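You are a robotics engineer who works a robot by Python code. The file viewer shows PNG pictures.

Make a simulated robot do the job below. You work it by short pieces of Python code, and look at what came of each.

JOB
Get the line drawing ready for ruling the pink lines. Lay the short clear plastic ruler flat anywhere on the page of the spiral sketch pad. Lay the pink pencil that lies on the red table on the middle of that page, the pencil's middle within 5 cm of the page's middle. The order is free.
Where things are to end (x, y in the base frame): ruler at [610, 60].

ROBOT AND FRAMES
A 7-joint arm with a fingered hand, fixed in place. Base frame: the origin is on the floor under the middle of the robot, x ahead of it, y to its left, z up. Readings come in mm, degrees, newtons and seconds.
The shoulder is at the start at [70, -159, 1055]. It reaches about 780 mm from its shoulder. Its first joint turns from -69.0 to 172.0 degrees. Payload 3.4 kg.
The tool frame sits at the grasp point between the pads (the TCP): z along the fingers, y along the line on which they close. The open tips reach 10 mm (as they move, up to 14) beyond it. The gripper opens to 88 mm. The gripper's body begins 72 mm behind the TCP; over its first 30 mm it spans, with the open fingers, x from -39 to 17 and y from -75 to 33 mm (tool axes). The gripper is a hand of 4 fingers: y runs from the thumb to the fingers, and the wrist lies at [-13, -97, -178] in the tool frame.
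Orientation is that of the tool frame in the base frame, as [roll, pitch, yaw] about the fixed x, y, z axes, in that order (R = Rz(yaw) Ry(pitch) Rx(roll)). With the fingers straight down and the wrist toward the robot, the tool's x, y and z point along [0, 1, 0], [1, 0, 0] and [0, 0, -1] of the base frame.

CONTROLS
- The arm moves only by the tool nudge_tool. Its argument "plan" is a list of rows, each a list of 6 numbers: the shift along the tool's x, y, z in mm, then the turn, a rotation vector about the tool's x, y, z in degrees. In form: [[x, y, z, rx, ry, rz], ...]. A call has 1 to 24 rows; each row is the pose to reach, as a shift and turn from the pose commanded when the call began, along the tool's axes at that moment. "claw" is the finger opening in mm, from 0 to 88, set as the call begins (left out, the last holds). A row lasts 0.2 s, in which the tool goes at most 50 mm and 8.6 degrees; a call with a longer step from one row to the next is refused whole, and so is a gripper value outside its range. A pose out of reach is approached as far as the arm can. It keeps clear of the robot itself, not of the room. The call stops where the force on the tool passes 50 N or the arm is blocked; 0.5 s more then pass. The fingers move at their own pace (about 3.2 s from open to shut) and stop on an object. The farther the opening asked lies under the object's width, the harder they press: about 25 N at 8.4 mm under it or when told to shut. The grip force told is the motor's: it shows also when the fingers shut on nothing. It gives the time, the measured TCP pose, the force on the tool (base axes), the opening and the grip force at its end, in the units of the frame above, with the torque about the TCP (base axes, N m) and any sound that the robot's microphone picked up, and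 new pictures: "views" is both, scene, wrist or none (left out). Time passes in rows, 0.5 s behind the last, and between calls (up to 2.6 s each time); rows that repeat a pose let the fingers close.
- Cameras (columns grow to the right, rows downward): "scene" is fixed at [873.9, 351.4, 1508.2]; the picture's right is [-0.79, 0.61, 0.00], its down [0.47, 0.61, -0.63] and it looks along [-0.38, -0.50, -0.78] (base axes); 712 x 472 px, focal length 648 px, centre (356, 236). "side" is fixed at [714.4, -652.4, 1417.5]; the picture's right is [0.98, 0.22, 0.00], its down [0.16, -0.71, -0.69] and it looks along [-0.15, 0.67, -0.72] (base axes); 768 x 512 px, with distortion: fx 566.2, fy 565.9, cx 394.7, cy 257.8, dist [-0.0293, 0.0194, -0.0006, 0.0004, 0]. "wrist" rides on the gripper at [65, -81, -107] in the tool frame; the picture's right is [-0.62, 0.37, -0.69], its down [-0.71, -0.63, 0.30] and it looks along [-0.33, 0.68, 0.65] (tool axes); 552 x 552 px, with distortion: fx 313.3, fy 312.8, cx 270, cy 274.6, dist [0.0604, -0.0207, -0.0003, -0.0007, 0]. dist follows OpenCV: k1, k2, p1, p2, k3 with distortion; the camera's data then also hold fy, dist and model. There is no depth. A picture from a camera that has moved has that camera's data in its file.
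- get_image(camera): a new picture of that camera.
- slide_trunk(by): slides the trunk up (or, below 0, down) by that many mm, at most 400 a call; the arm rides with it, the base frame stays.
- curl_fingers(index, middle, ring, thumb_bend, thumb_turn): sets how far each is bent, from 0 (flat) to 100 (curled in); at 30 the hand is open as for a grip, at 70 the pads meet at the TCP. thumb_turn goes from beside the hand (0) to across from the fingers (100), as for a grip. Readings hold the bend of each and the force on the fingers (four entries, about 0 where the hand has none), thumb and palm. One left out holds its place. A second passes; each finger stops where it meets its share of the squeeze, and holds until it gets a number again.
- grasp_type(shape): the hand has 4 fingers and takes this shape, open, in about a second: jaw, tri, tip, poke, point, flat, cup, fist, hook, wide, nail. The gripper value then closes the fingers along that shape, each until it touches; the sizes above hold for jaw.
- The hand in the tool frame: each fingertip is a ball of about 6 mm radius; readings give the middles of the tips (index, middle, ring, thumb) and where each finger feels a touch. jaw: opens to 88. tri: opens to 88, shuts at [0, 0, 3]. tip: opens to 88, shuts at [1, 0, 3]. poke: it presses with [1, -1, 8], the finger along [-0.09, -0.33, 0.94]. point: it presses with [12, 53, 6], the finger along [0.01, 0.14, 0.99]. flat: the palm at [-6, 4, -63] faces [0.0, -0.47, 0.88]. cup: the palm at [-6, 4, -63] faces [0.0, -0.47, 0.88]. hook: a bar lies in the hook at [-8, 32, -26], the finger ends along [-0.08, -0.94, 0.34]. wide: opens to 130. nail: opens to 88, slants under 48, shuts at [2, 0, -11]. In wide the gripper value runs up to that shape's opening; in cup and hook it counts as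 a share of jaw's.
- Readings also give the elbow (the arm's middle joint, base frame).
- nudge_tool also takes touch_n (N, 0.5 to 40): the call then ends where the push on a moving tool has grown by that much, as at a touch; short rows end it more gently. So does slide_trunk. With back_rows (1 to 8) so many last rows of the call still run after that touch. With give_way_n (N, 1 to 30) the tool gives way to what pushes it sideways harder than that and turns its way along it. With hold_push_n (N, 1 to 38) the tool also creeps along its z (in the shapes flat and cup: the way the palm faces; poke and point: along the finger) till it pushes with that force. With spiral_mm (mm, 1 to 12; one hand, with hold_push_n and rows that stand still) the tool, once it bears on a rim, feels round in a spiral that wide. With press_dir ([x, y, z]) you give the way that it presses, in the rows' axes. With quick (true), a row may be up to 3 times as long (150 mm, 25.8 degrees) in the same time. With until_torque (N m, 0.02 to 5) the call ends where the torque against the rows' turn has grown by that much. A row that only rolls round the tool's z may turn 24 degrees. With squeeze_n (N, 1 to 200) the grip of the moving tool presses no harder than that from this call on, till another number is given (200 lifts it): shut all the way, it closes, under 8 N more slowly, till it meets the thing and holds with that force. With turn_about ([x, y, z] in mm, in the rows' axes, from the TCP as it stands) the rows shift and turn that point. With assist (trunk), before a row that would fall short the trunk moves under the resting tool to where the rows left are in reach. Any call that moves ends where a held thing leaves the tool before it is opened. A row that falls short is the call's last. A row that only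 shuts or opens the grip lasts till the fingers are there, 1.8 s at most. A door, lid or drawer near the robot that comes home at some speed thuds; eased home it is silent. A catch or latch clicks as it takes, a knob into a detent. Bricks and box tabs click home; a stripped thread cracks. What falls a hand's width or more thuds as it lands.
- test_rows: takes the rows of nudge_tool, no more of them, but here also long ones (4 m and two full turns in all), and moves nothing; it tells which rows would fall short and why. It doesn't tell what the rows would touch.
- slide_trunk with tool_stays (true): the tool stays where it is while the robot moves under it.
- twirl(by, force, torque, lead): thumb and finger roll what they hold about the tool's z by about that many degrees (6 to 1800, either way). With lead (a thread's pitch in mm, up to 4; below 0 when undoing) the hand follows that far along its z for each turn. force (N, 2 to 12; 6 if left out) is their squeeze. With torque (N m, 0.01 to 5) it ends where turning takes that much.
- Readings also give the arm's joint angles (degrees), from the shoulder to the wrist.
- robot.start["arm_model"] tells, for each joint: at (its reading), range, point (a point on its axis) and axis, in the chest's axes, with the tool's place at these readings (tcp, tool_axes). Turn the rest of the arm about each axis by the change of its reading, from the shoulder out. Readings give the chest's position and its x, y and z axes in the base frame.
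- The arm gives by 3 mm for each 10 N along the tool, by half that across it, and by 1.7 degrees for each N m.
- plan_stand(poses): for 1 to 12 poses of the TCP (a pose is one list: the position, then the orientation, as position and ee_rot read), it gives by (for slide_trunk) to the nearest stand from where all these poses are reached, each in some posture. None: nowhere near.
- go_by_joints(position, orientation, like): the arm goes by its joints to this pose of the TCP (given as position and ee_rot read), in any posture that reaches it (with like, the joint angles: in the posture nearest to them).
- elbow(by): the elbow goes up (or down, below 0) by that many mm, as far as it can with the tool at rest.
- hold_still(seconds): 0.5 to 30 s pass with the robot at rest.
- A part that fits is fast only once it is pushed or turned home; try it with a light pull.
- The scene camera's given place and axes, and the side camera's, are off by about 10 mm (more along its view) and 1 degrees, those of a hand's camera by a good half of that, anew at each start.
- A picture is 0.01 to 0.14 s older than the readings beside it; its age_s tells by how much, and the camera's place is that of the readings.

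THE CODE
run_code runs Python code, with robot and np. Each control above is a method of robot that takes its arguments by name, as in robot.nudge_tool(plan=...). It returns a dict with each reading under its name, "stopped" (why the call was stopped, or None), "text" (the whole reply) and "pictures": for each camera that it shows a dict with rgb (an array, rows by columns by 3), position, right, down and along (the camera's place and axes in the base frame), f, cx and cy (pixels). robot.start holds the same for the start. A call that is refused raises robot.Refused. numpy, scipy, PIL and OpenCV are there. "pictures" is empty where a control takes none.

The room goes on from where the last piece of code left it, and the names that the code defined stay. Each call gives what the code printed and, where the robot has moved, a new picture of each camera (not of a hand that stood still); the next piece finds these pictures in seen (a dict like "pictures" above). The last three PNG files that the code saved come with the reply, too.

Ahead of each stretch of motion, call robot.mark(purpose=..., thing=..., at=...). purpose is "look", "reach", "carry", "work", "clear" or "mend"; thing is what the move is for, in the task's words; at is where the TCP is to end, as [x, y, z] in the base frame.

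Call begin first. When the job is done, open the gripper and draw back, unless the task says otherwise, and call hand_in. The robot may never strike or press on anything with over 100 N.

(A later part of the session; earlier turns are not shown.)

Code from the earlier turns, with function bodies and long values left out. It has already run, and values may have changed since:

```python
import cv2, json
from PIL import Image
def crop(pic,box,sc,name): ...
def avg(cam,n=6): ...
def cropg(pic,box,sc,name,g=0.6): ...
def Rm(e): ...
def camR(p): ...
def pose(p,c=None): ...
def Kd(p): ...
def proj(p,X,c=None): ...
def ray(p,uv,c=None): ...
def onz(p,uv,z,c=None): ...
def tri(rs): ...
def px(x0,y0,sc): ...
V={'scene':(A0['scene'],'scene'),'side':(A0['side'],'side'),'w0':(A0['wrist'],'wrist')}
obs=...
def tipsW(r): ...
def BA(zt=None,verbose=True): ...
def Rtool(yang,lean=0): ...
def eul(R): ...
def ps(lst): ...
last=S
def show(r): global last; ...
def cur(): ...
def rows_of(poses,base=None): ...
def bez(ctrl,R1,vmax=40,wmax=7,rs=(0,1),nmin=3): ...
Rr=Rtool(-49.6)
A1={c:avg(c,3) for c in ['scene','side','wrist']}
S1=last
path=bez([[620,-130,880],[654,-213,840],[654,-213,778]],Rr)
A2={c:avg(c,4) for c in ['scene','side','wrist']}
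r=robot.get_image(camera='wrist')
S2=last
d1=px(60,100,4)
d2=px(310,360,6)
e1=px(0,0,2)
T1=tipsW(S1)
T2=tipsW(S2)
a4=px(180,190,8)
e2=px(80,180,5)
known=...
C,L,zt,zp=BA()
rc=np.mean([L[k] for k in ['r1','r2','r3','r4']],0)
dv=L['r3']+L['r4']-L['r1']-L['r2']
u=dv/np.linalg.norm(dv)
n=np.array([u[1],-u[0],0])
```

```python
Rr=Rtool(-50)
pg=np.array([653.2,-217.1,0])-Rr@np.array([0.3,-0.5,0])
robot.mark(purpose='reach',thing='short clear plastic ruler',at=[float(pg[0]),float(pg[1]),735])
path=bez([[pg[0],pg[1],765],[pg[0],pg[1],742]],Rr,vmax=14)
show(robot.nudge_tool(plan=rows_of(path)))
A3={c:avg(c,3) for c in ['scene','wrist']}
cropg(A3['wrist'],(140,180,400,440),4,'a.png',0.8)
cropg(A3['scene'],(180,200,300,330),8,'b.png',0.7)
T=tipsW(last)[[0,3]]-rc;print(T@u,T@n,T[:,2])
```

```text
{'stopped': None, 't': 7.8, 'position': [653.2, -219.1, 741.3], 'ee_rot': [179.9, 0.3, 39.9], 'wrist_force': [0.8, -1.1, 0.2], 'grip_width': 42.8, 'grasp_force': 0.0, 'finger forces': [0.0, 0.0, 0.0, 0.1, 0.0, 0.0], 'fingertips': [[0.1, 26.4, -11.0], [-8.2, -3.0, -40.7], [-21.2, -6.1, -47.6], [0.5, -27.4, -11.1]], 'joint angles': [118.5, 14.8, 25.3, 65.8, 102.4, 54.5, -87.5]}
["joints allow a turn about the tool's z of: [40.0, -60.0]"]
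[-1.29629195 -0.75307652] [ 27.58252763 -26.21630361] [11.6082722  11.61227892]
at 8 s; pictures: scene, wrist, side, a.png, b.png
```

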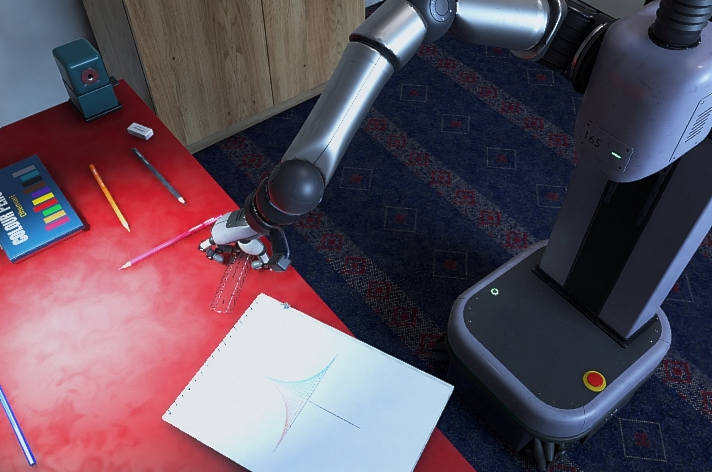

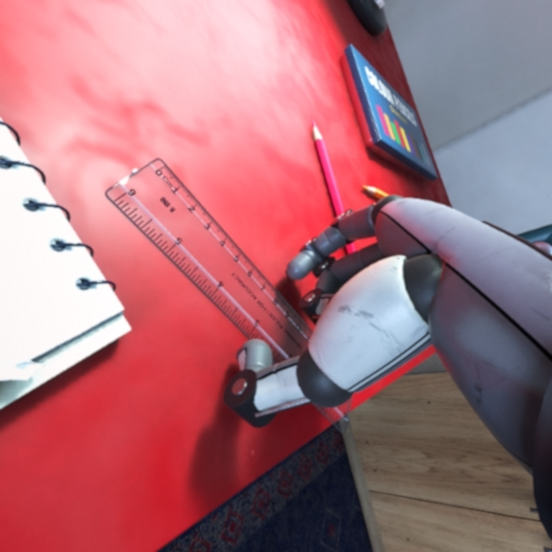

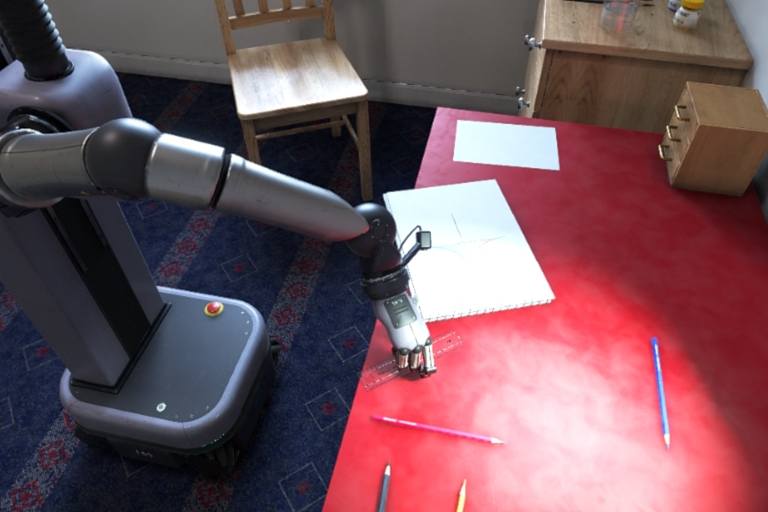

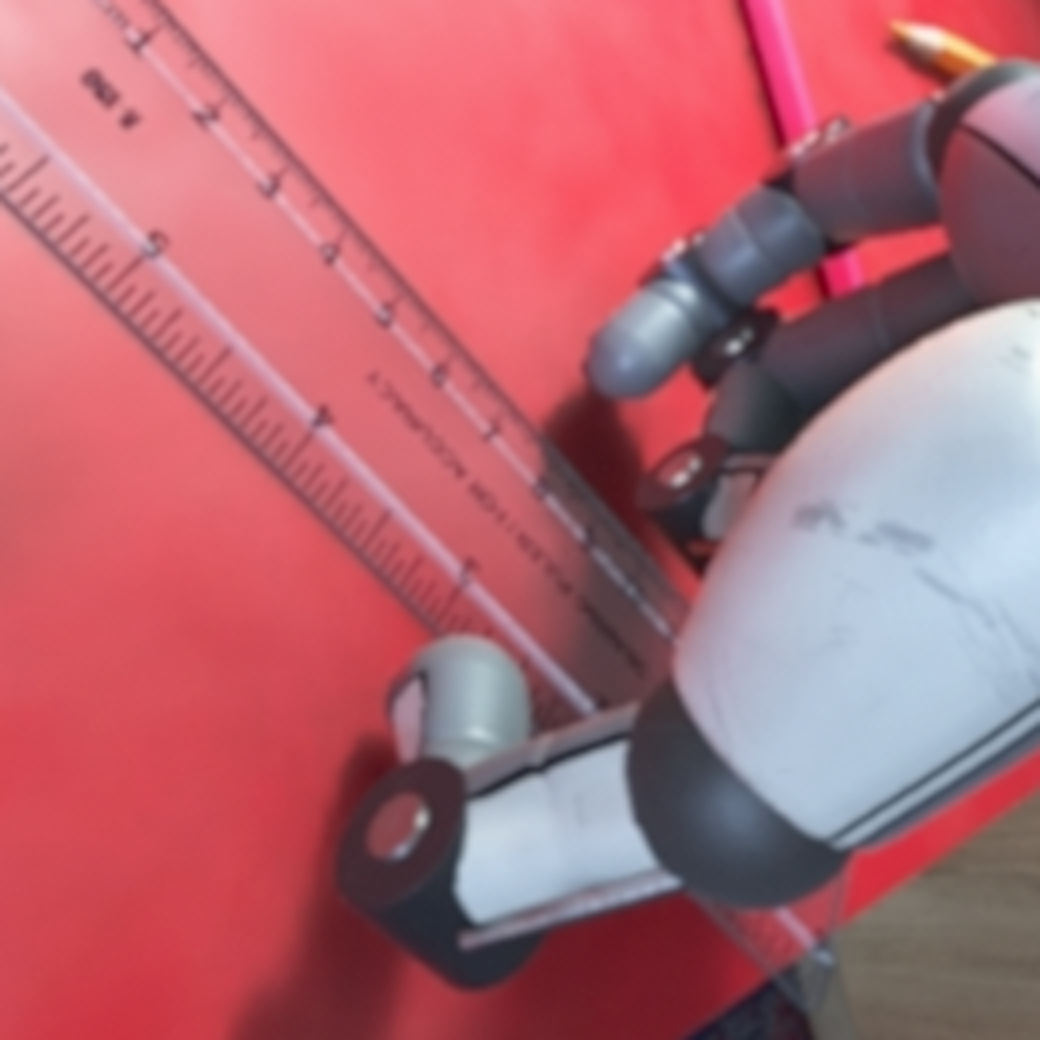

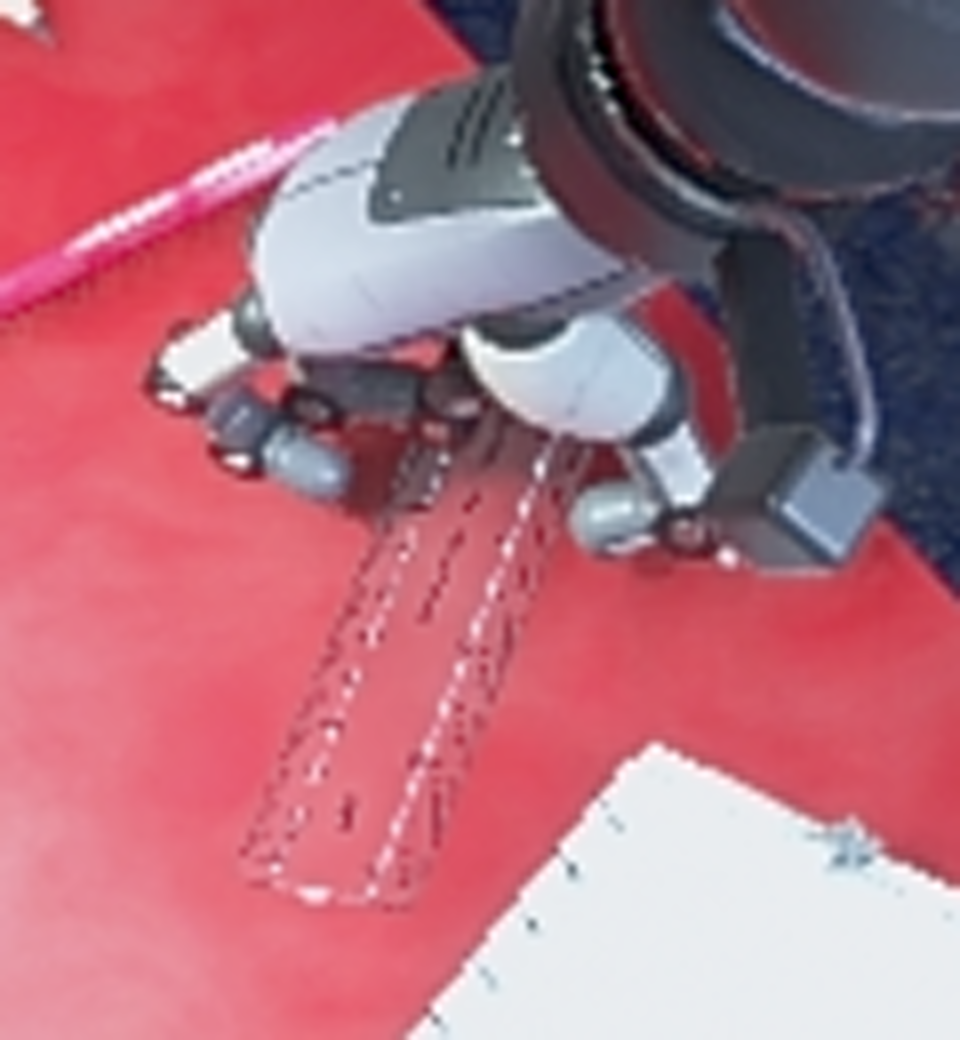

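```python
r=show(robot.nudge_tool(plan=[[0.7,-0.5,1.5,0,0,0]]+[[1,-0.7,2,0,0,0]]*3,hold_push_n=3))
if r['wrist_force'][2]>1.5:
    r=show(robot.nudge_tool(plan=[[0]*6]*3,claw=0,squeeze_n=5,hold_push_n=3))
print(r['text'])
A4={c:avg(c,3) for c in ['scene','wrist']}
cropg(A4['wrist'],(140,180,400,440),4,'a.png',0.8)
cropg(A4['scene'],(180,200,300,330),8,'b.png',0.7)
```

```text
{'stopped': None, 't': 9.0, 'position': [654.2, -216.6, 737.3], 'ee_rot': [179.9, 0.3, 39.9], 'wrist_force': [0.1, -0.2, 0.3], 'grip_width': 42.8, 'grasp_force': 0.1, 'finger forces': [0.0, 0.0, 0.1, 0.1, 0.0, 0.0], 'fingertips': [[0.1, 26.4, -11.0], [-8.2, -3.0, -40.7], [-21.2, -6.1, -47.6], [0.5, -27.4, -11.1]], 'joint angles': [117.9, 14.6, 25.2, 65.8, 102.1, 54.2, -86.8]}
['mean force: [0.05, 0.18, 0.01]', "joints allow a turn about the tool's z of: [40.0, -60.0]"]
t: 9.0
position: [654.2, -216.6, 737.3]
ee_rot: [179.9, 0.3, 39.9]
wrist_force: [0.1, -0.2, 0.3]
mean force: [0.05, 0.18, 0.01]
moment: [0.01, 0.03, -0.02]
grip_width: 42.8
grasp_force: 0.1
shape: nail
bend: [58.0, 93.0, 95.0, 38.0, 100.0]
finger forces: [0.0, 0.0, 0.1, 0.1, 0.0, 0.0]
fingertips: [[0.1, 26.4, -11.0], [-8.2, -3.0, -40.7], [-21.2, -6.1, -47.6], [0.5, -27.4, -11.1]]
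joint angles: [117.9, 14.6, 25.2, 65.8, 102.1, 54.2, -86.8]
elbow: [324.8, -215.6, 1039.8]
joints allow a turn about the tool's z of: [40.0, -60.0]
trunk travel left (down, up): [-557.0, 283.0]
chest position: [1.3, -0.7, 935.0]
chest axes: [[1.0, 0.0, -0.0011], [0.0, 1.0, 0.001], [0.0011, -0.001, 1.0]]
at 9 s; pictures: scene, wrist, side, a.png, b.png
```

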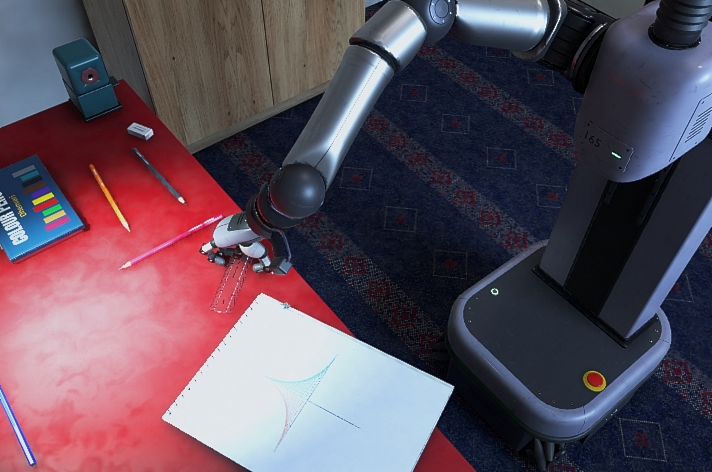

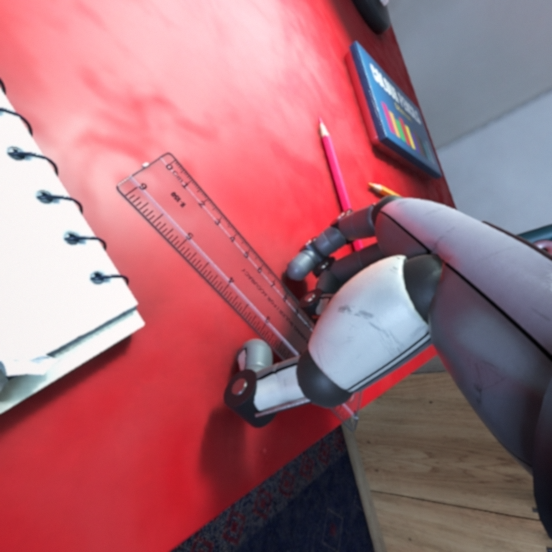

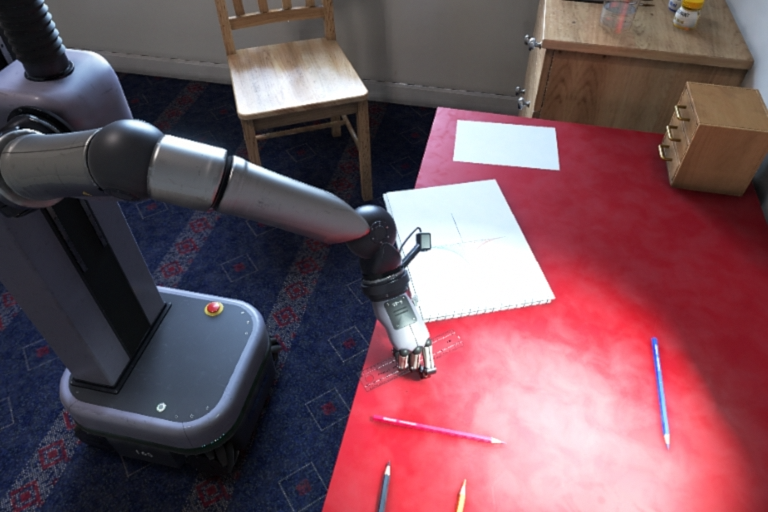

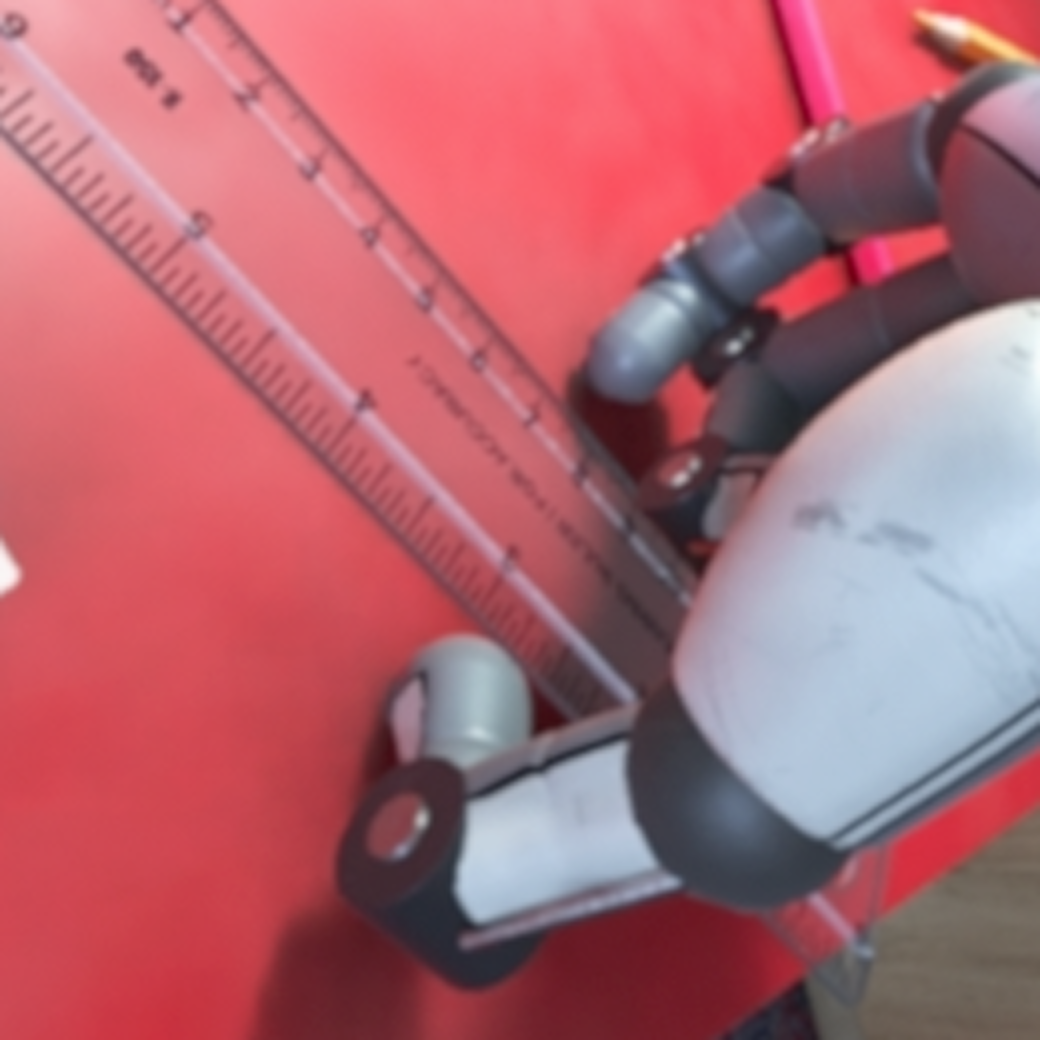

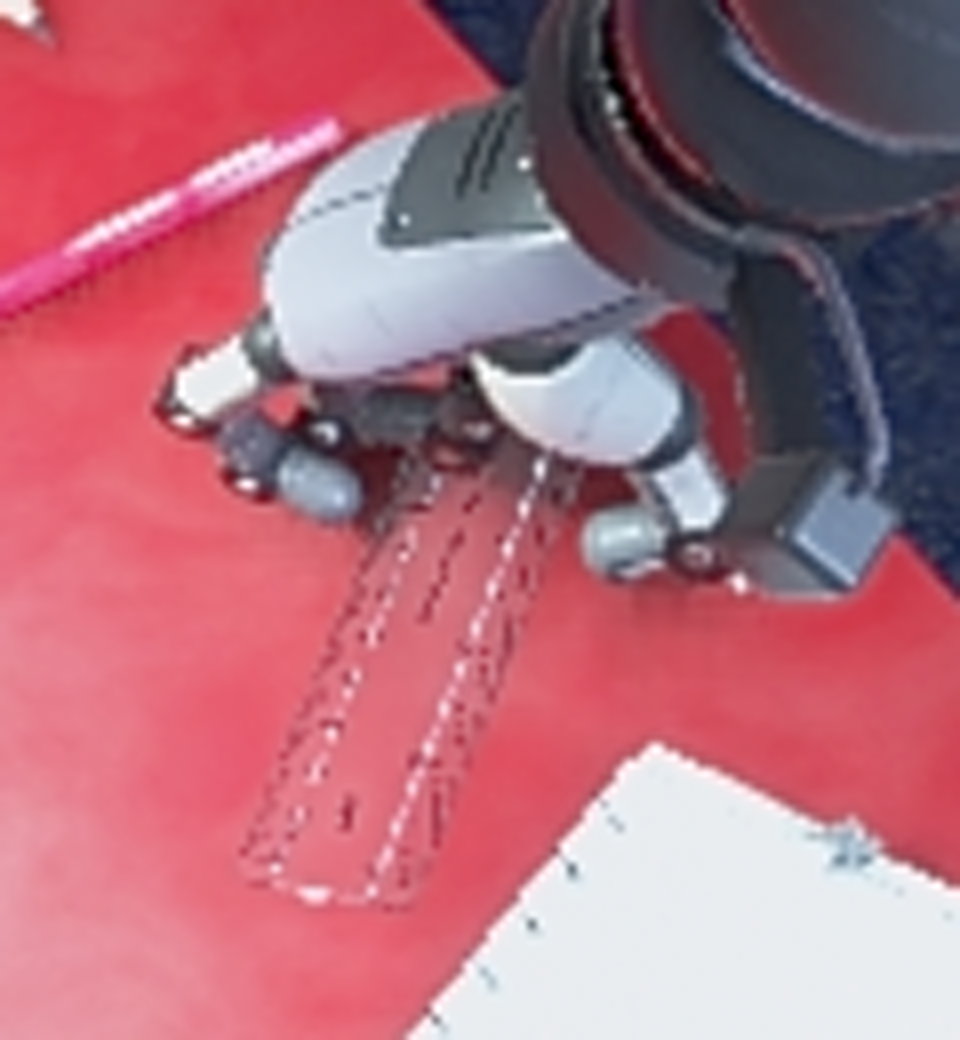

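```python
r=show(robot.nudge_tool(plan=[[0,0.4,1,0,0,0]]*6,hold_push_n=3))
if r['wrist_force'][2]>1.5:
    r=show(robot.nudge_tool(plan=[[0]*6]*3,claw=0,squeeze_n=5,hold_push_n=3))
print(r['text'])
A4={c:avg(c,3) for c in ['scene','wrist']}
cropg(A4['wrist'],(140,180,400,440),4,'a.png',0.8)
cropg(A4['scene'],(180,200,300,330),8,'b.png',0.7)
```

```text
{'stopped': None, 't': 10.3, 'position': [653.2, -217.8, 736.7], 'ee_rot': [179.8, 0.2, 39.9], 'wrist_force': [-0.4, 0.4, 3.5], 'grip_width': 43.2, 'grasp_force': 0.2, 'finger forces': [1.1, 0.0, 0.0, 0.0, 2.3, 0.0], 'fingertips': [[0.3, 27.6, -11.1], [-8.2, -3.0, -40.7], [-21.2, -6.1, -47.6], [0.5, -27.4, -11.1]], 'joint angles': [117.7, 14.6, 25.3, 65.6, 102.0, 54.0, -86.7]}
['mean force: [0.1, -0.05, 3.63]', 'touch: [[2.8, 25.6, -3.7], -, -, [-3.5, -23.5, -4.1]]', "joints allow a turn about the tool's z of: [40.0, -60.0]"]
{'stopped': None, 't': 12.2, 'position': [653.2, -217.7, 736.8], 'ee_rot': [179.8, 0.2, 39.9], 'wrist_force': [-1.6, -0.2, 3.7], 'grip_width': 26.9, 'grasp_force': 4.4, 'finger forces': [7.9, 0.1, 0.0, 0.0, 7.7, 0.0], 'fingertips': [[1.6, 18.8, -9.1], [-7.6, -2.9, -46.5], [-21.2, -4.3, -52.0], [0.8, -21.6, -12.0]], 'joint angles': [117.7, 14.6, 25.3, 65.6, 101.9, 54.0, -86.7]}
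['mean force: [-0.66, 0.86, 3.73]', 'touch: [[-1.3, 15.5, -5.1], -, -, [-1.9, -18.1, -5.1]]', "joints allow a turn about the tool's z of: [40.0, -60.0]"]
t: 12.2
position: [653.2, -217.7, 736.8]
ee_rot: [179.8, 0.2, 39.9]
wrist_force: [-1.6, -0.2, 3.7]
mean force: [-0.66, 0.86, 3.73]
moment: [0.02, -0.04, 0.05]
grip_width: 26.9
grasp_force: 4.4
shape: nail
bend: [70.0, 99.0, 100.0, 48.0, 100.0]
finger forces: [7.9, 0.1, 0.0, 0.0, 7.7, 0.0]
fingertips: [[1.6, 18.8, -9.1], [-7.6, -2.9, -46.5], [-21.2, -4.3, -52.0], [0.8, -21.6, -12.0]]
touch: [[-1.3, 15.5, -5.1], -, -, [-1.9, -18.1, -5.1]]
joint angles: [117.7, 14.6, 25.3, 65.6, 101.9, 54.0, -86.7]
elbow: [322.0, -216.9, 1039.5]
joints allow a turn about the tool's z of: [40.0, -60.0]
trunk travel left (down, up): [-557.0, 283.0]
chest position: [0.6, -0.4, 935.0]
chest axes: [[1.0, 0.0, -0.0002], [0.0, 1.0, 0.0007], [0.0002, -0.0007, 1.0]]
at 12 s; pictures: scene, wrist, side, a.png, b.png
```

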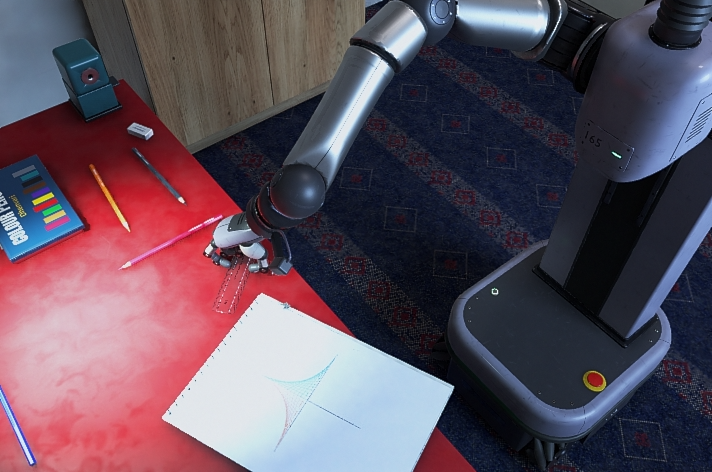

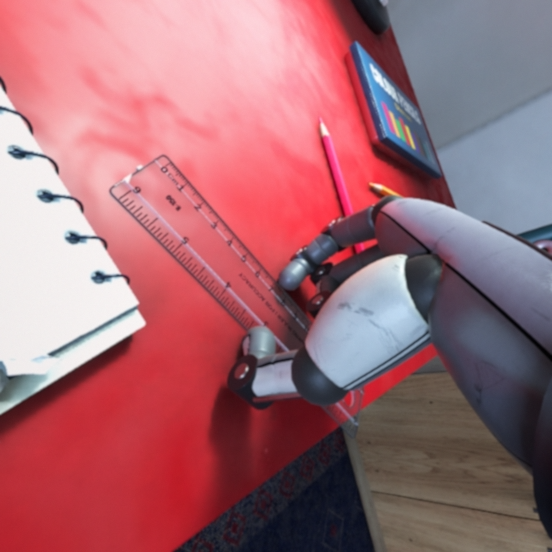

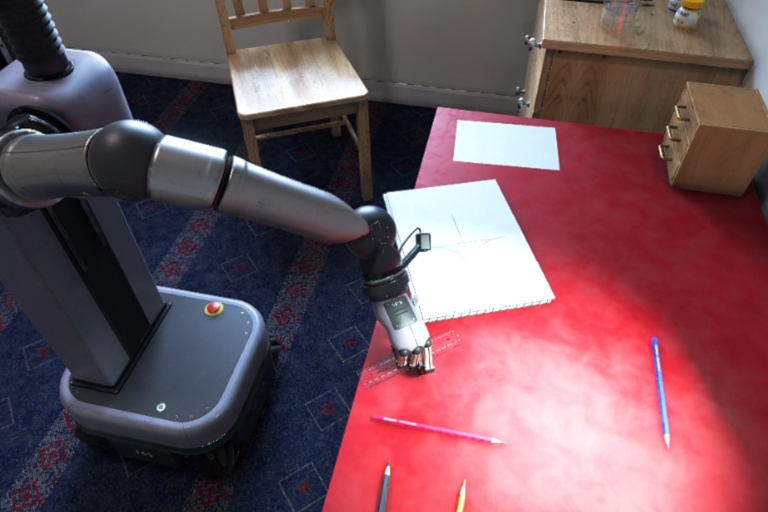

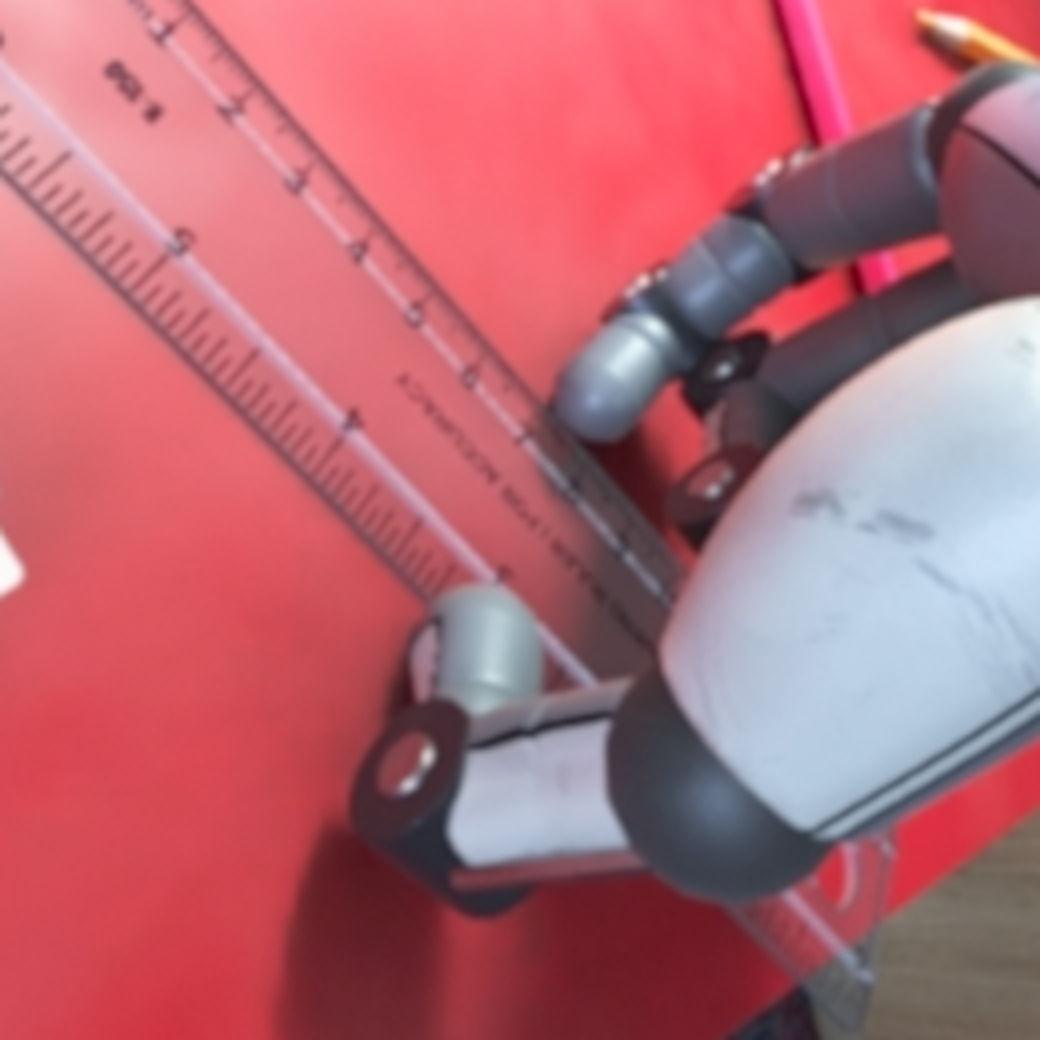

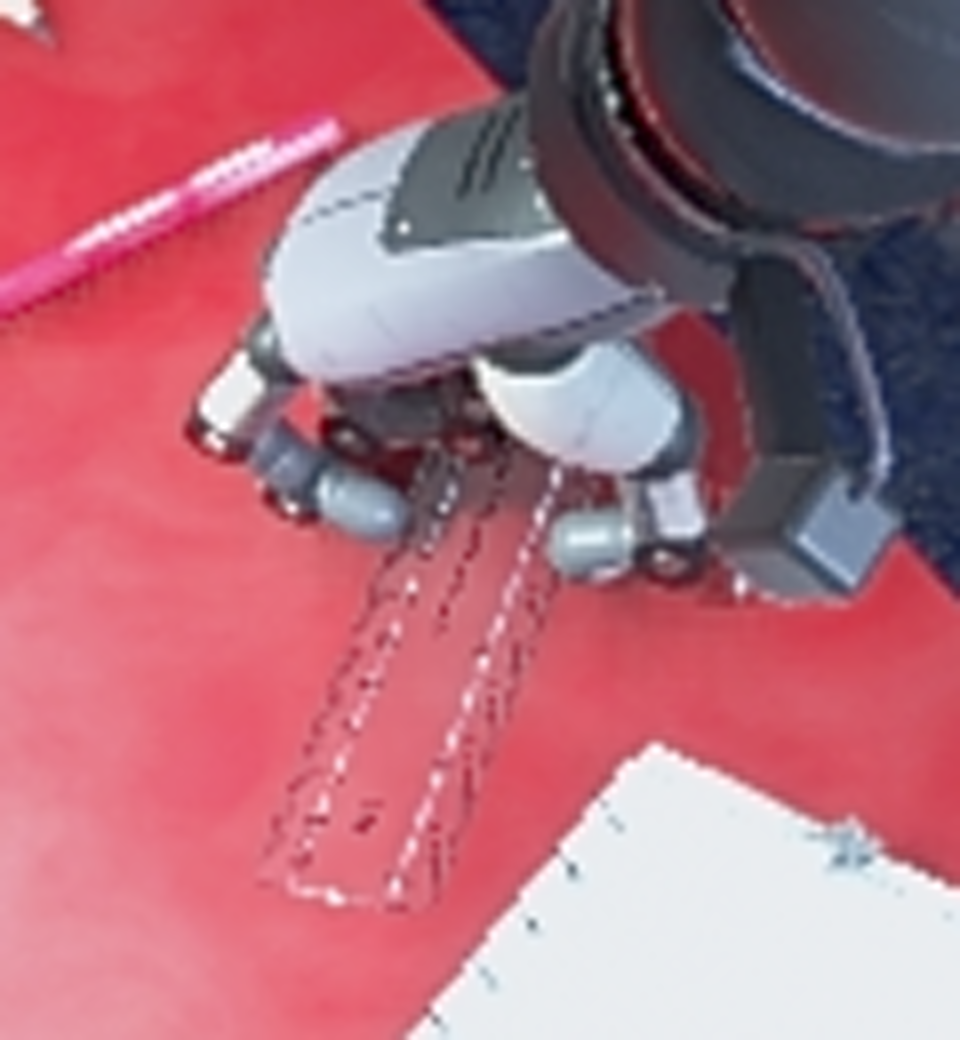

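```python
S4=last
robot.mark(purpose='carry',thing='short clear plastic ruler',at=[612,60,749])
r=show(robot.nudge_tool(plan=[[0,0,-z,0,0,0] for z in (4,12,20,28,36,44)]))
A5={c:avg(c,3) for c in ['scene','wrist','side']};S5=last
cropg(A5['wrist'],(80,130,400,450),3.5,'a.png',0.8)
cropg(A5['scene'],(170,190,300,320),8,'b.png',0.7)
cropg(A5['side'],(340,290,480,400),8,'c.png',0.7)
```

```text
{'stopped': 'stopped in row 4: the held thing left the tool; the commanded pose is now the measured one', 't': 13.4, 'position': [653.9, -218.5, 757.6], 'ee_rot': [179.9, 0.3, 39.9], 'wrist_force': [0.4, 0.0, -0.5], 'grip_width': 11.9, 'grasp_force': 0.1, 'finger forces': [0.0, 0.0, 0.0, 0.1, 0.1, 0.1], 'fingertips': [[3.0, 10.1, -9.6], [-7.8, -3.3, -39.9], [-20.6, -4.7, -47.4], [1.4, -13.7, -11.5]], 'joint angles': [120.1, 15.2, 26.3, 65.9, 102.9, 56.2, -88.9]}
["joints allow a turn about the tool's z of: [40.0, -60.0]", 'stopped in row 4: the held thing left the tool; the commanded pose is now the measured one']
at 14 s; pictures: scene, wrist, side, a.png, b.png, c.png
```

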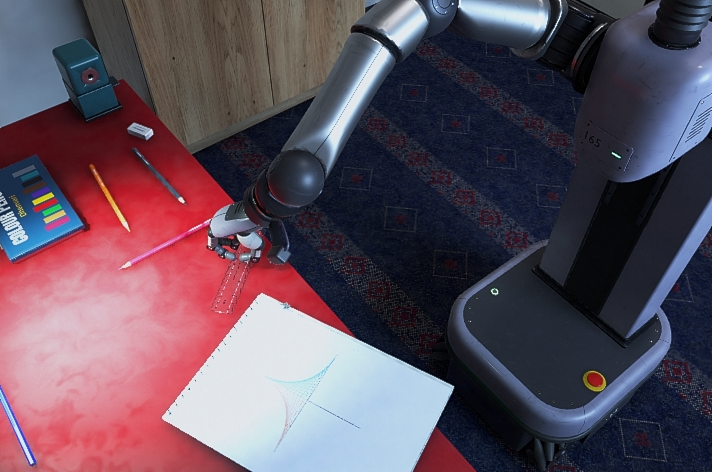

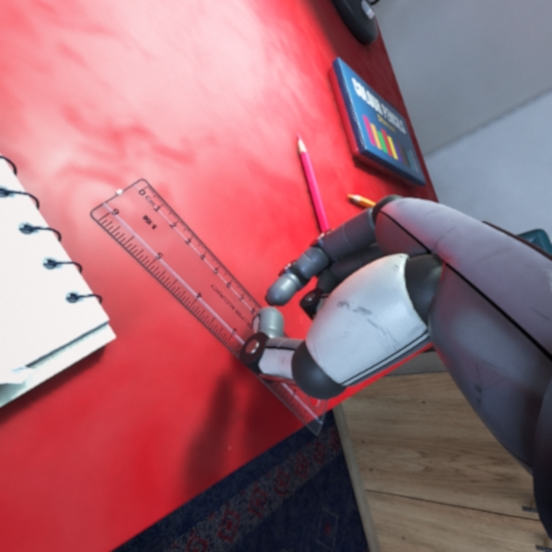

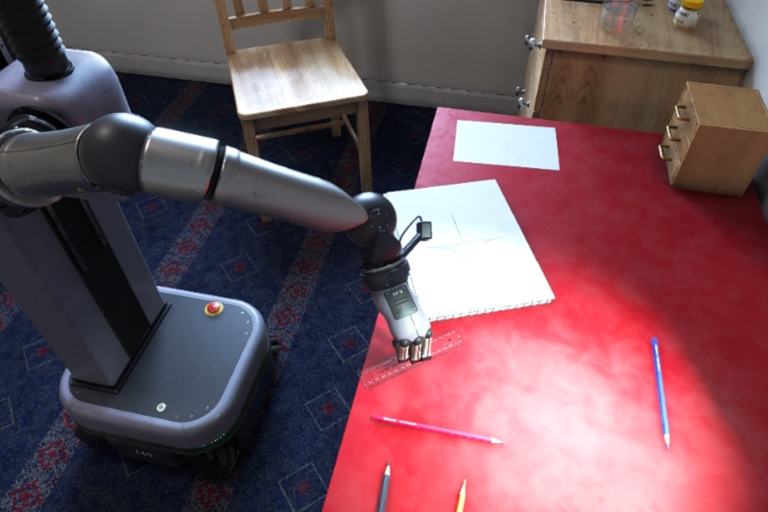

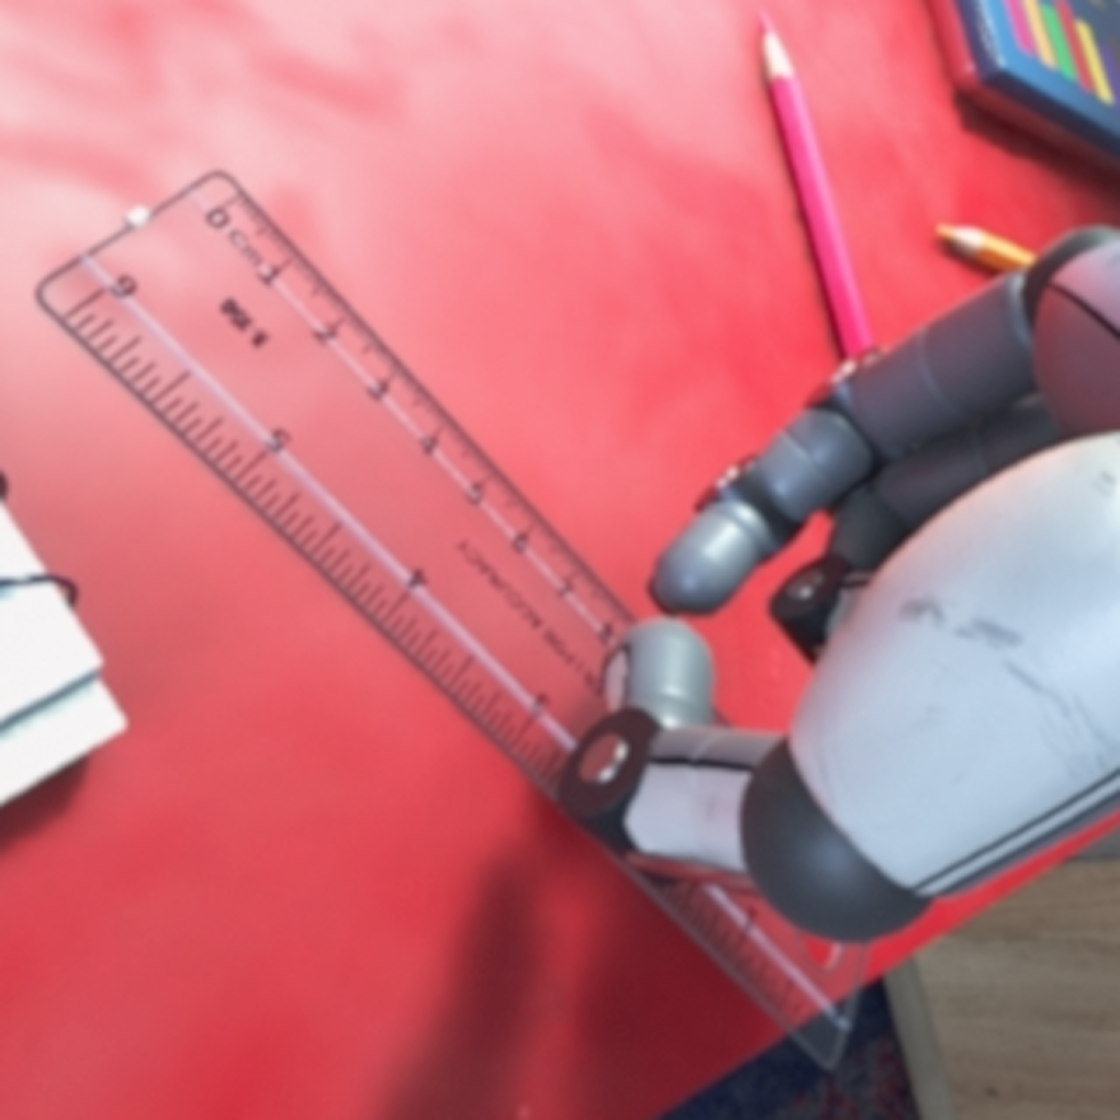

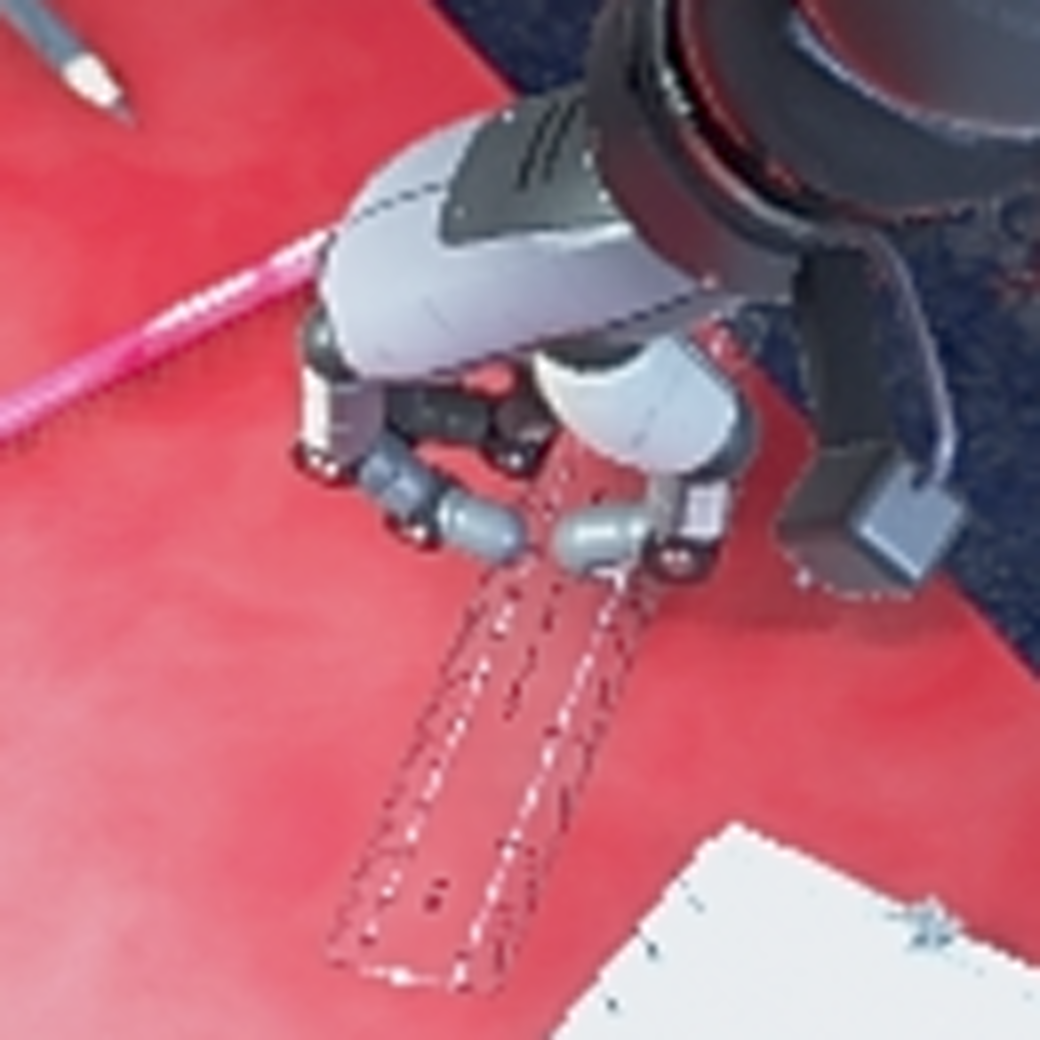

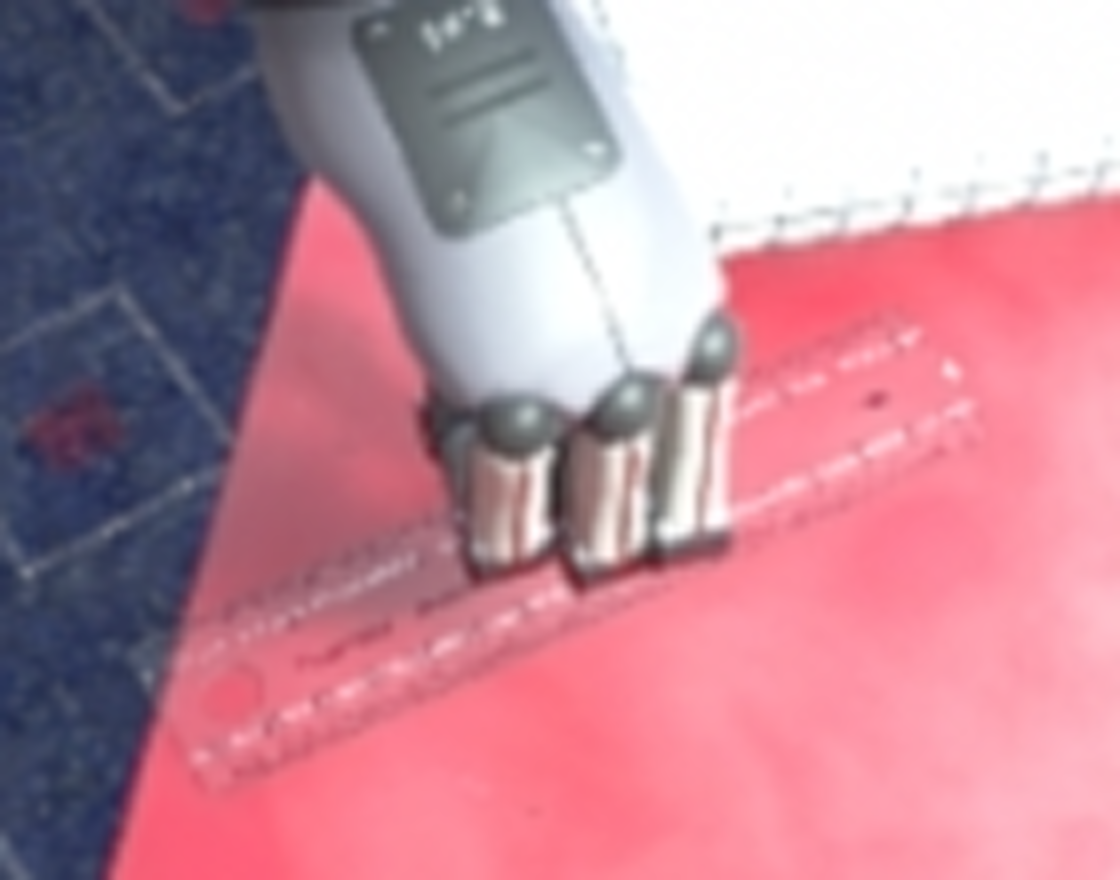

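```python
def over(A,tips,touch,Sx,cam,box,sc):
    p=A[cam];x0,y0,x1,y1=box
    im=(255*(p['rgb']/255.)**0.7).astype(np.uint8)
    c=cv2.resize(np.ascontiguousarray(im[y0:y1,x0:x1]),None,fx=sc,fy=sc,interpolation=cv2.INTER_CUBIC)
    for pts,col in ((tips,(0,255,0)),(touch,(255,255,0))):
        for t in pts:
            X=np.array(Sx['position'])+Rm(Sx['ee_rot'])@np.array(t);uv=proj(p,X,C[cam])
            cv2.circle(c,(int((uv[0]-x0+.5)*sc),int((uv[1]-y0+.5)*sc)),3,col,-1)
    return c
S3={'position':[653.2,-219.1,741.3],'ee_rot':[179.9,0.3,39.9]}
sets=[(A3,[[0.1,26.4,-11],[0.5,-27.4,-11.1]],[[2.8,24.4,-3.7],[-3.5,-23.5,-4.1]],S3),(A4,[[1.6,18.8,-9.1],[0.8,-21.6,-12]],[[-1.3,15.5,-5.1],[-1.9,-18.1,-5.1]],S4),(A5,[[3,10.1,-9.6],[1.4,-13.7,-11.5]],[],S5)]
Image.fromarray(np.hstack([over(*s,'wrist',(215,225,340,425),5) for s in sets])).save('a.png')
Image.fromarray(np.vstack([over(*s,'scene',(195,232,285,282),10) for s in sets])).save('b.png')
f1=px(80,130,3.5)
q=[onz(A5['wrist'],f1(*a),741,C['wrist']) for a in [(218,164),(29,291),(832,1074)]]
print(q,(q[0]+q[2])/2,np.degrees(np.arctan2(*(q[1]-q[2])[[1,0]])))
```

```text
[array([ 727.3122232 , -175.84659235,  741.        ]), array([ 705.93386792, -150.92461527,  741.        ]), array([ 583.67384994, -251.28701148,  741.        ])] [ 655.49303657 -213.56680192  741.        ] 39.38233398233262
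at 14 s; pictures: a.png, b.png
```

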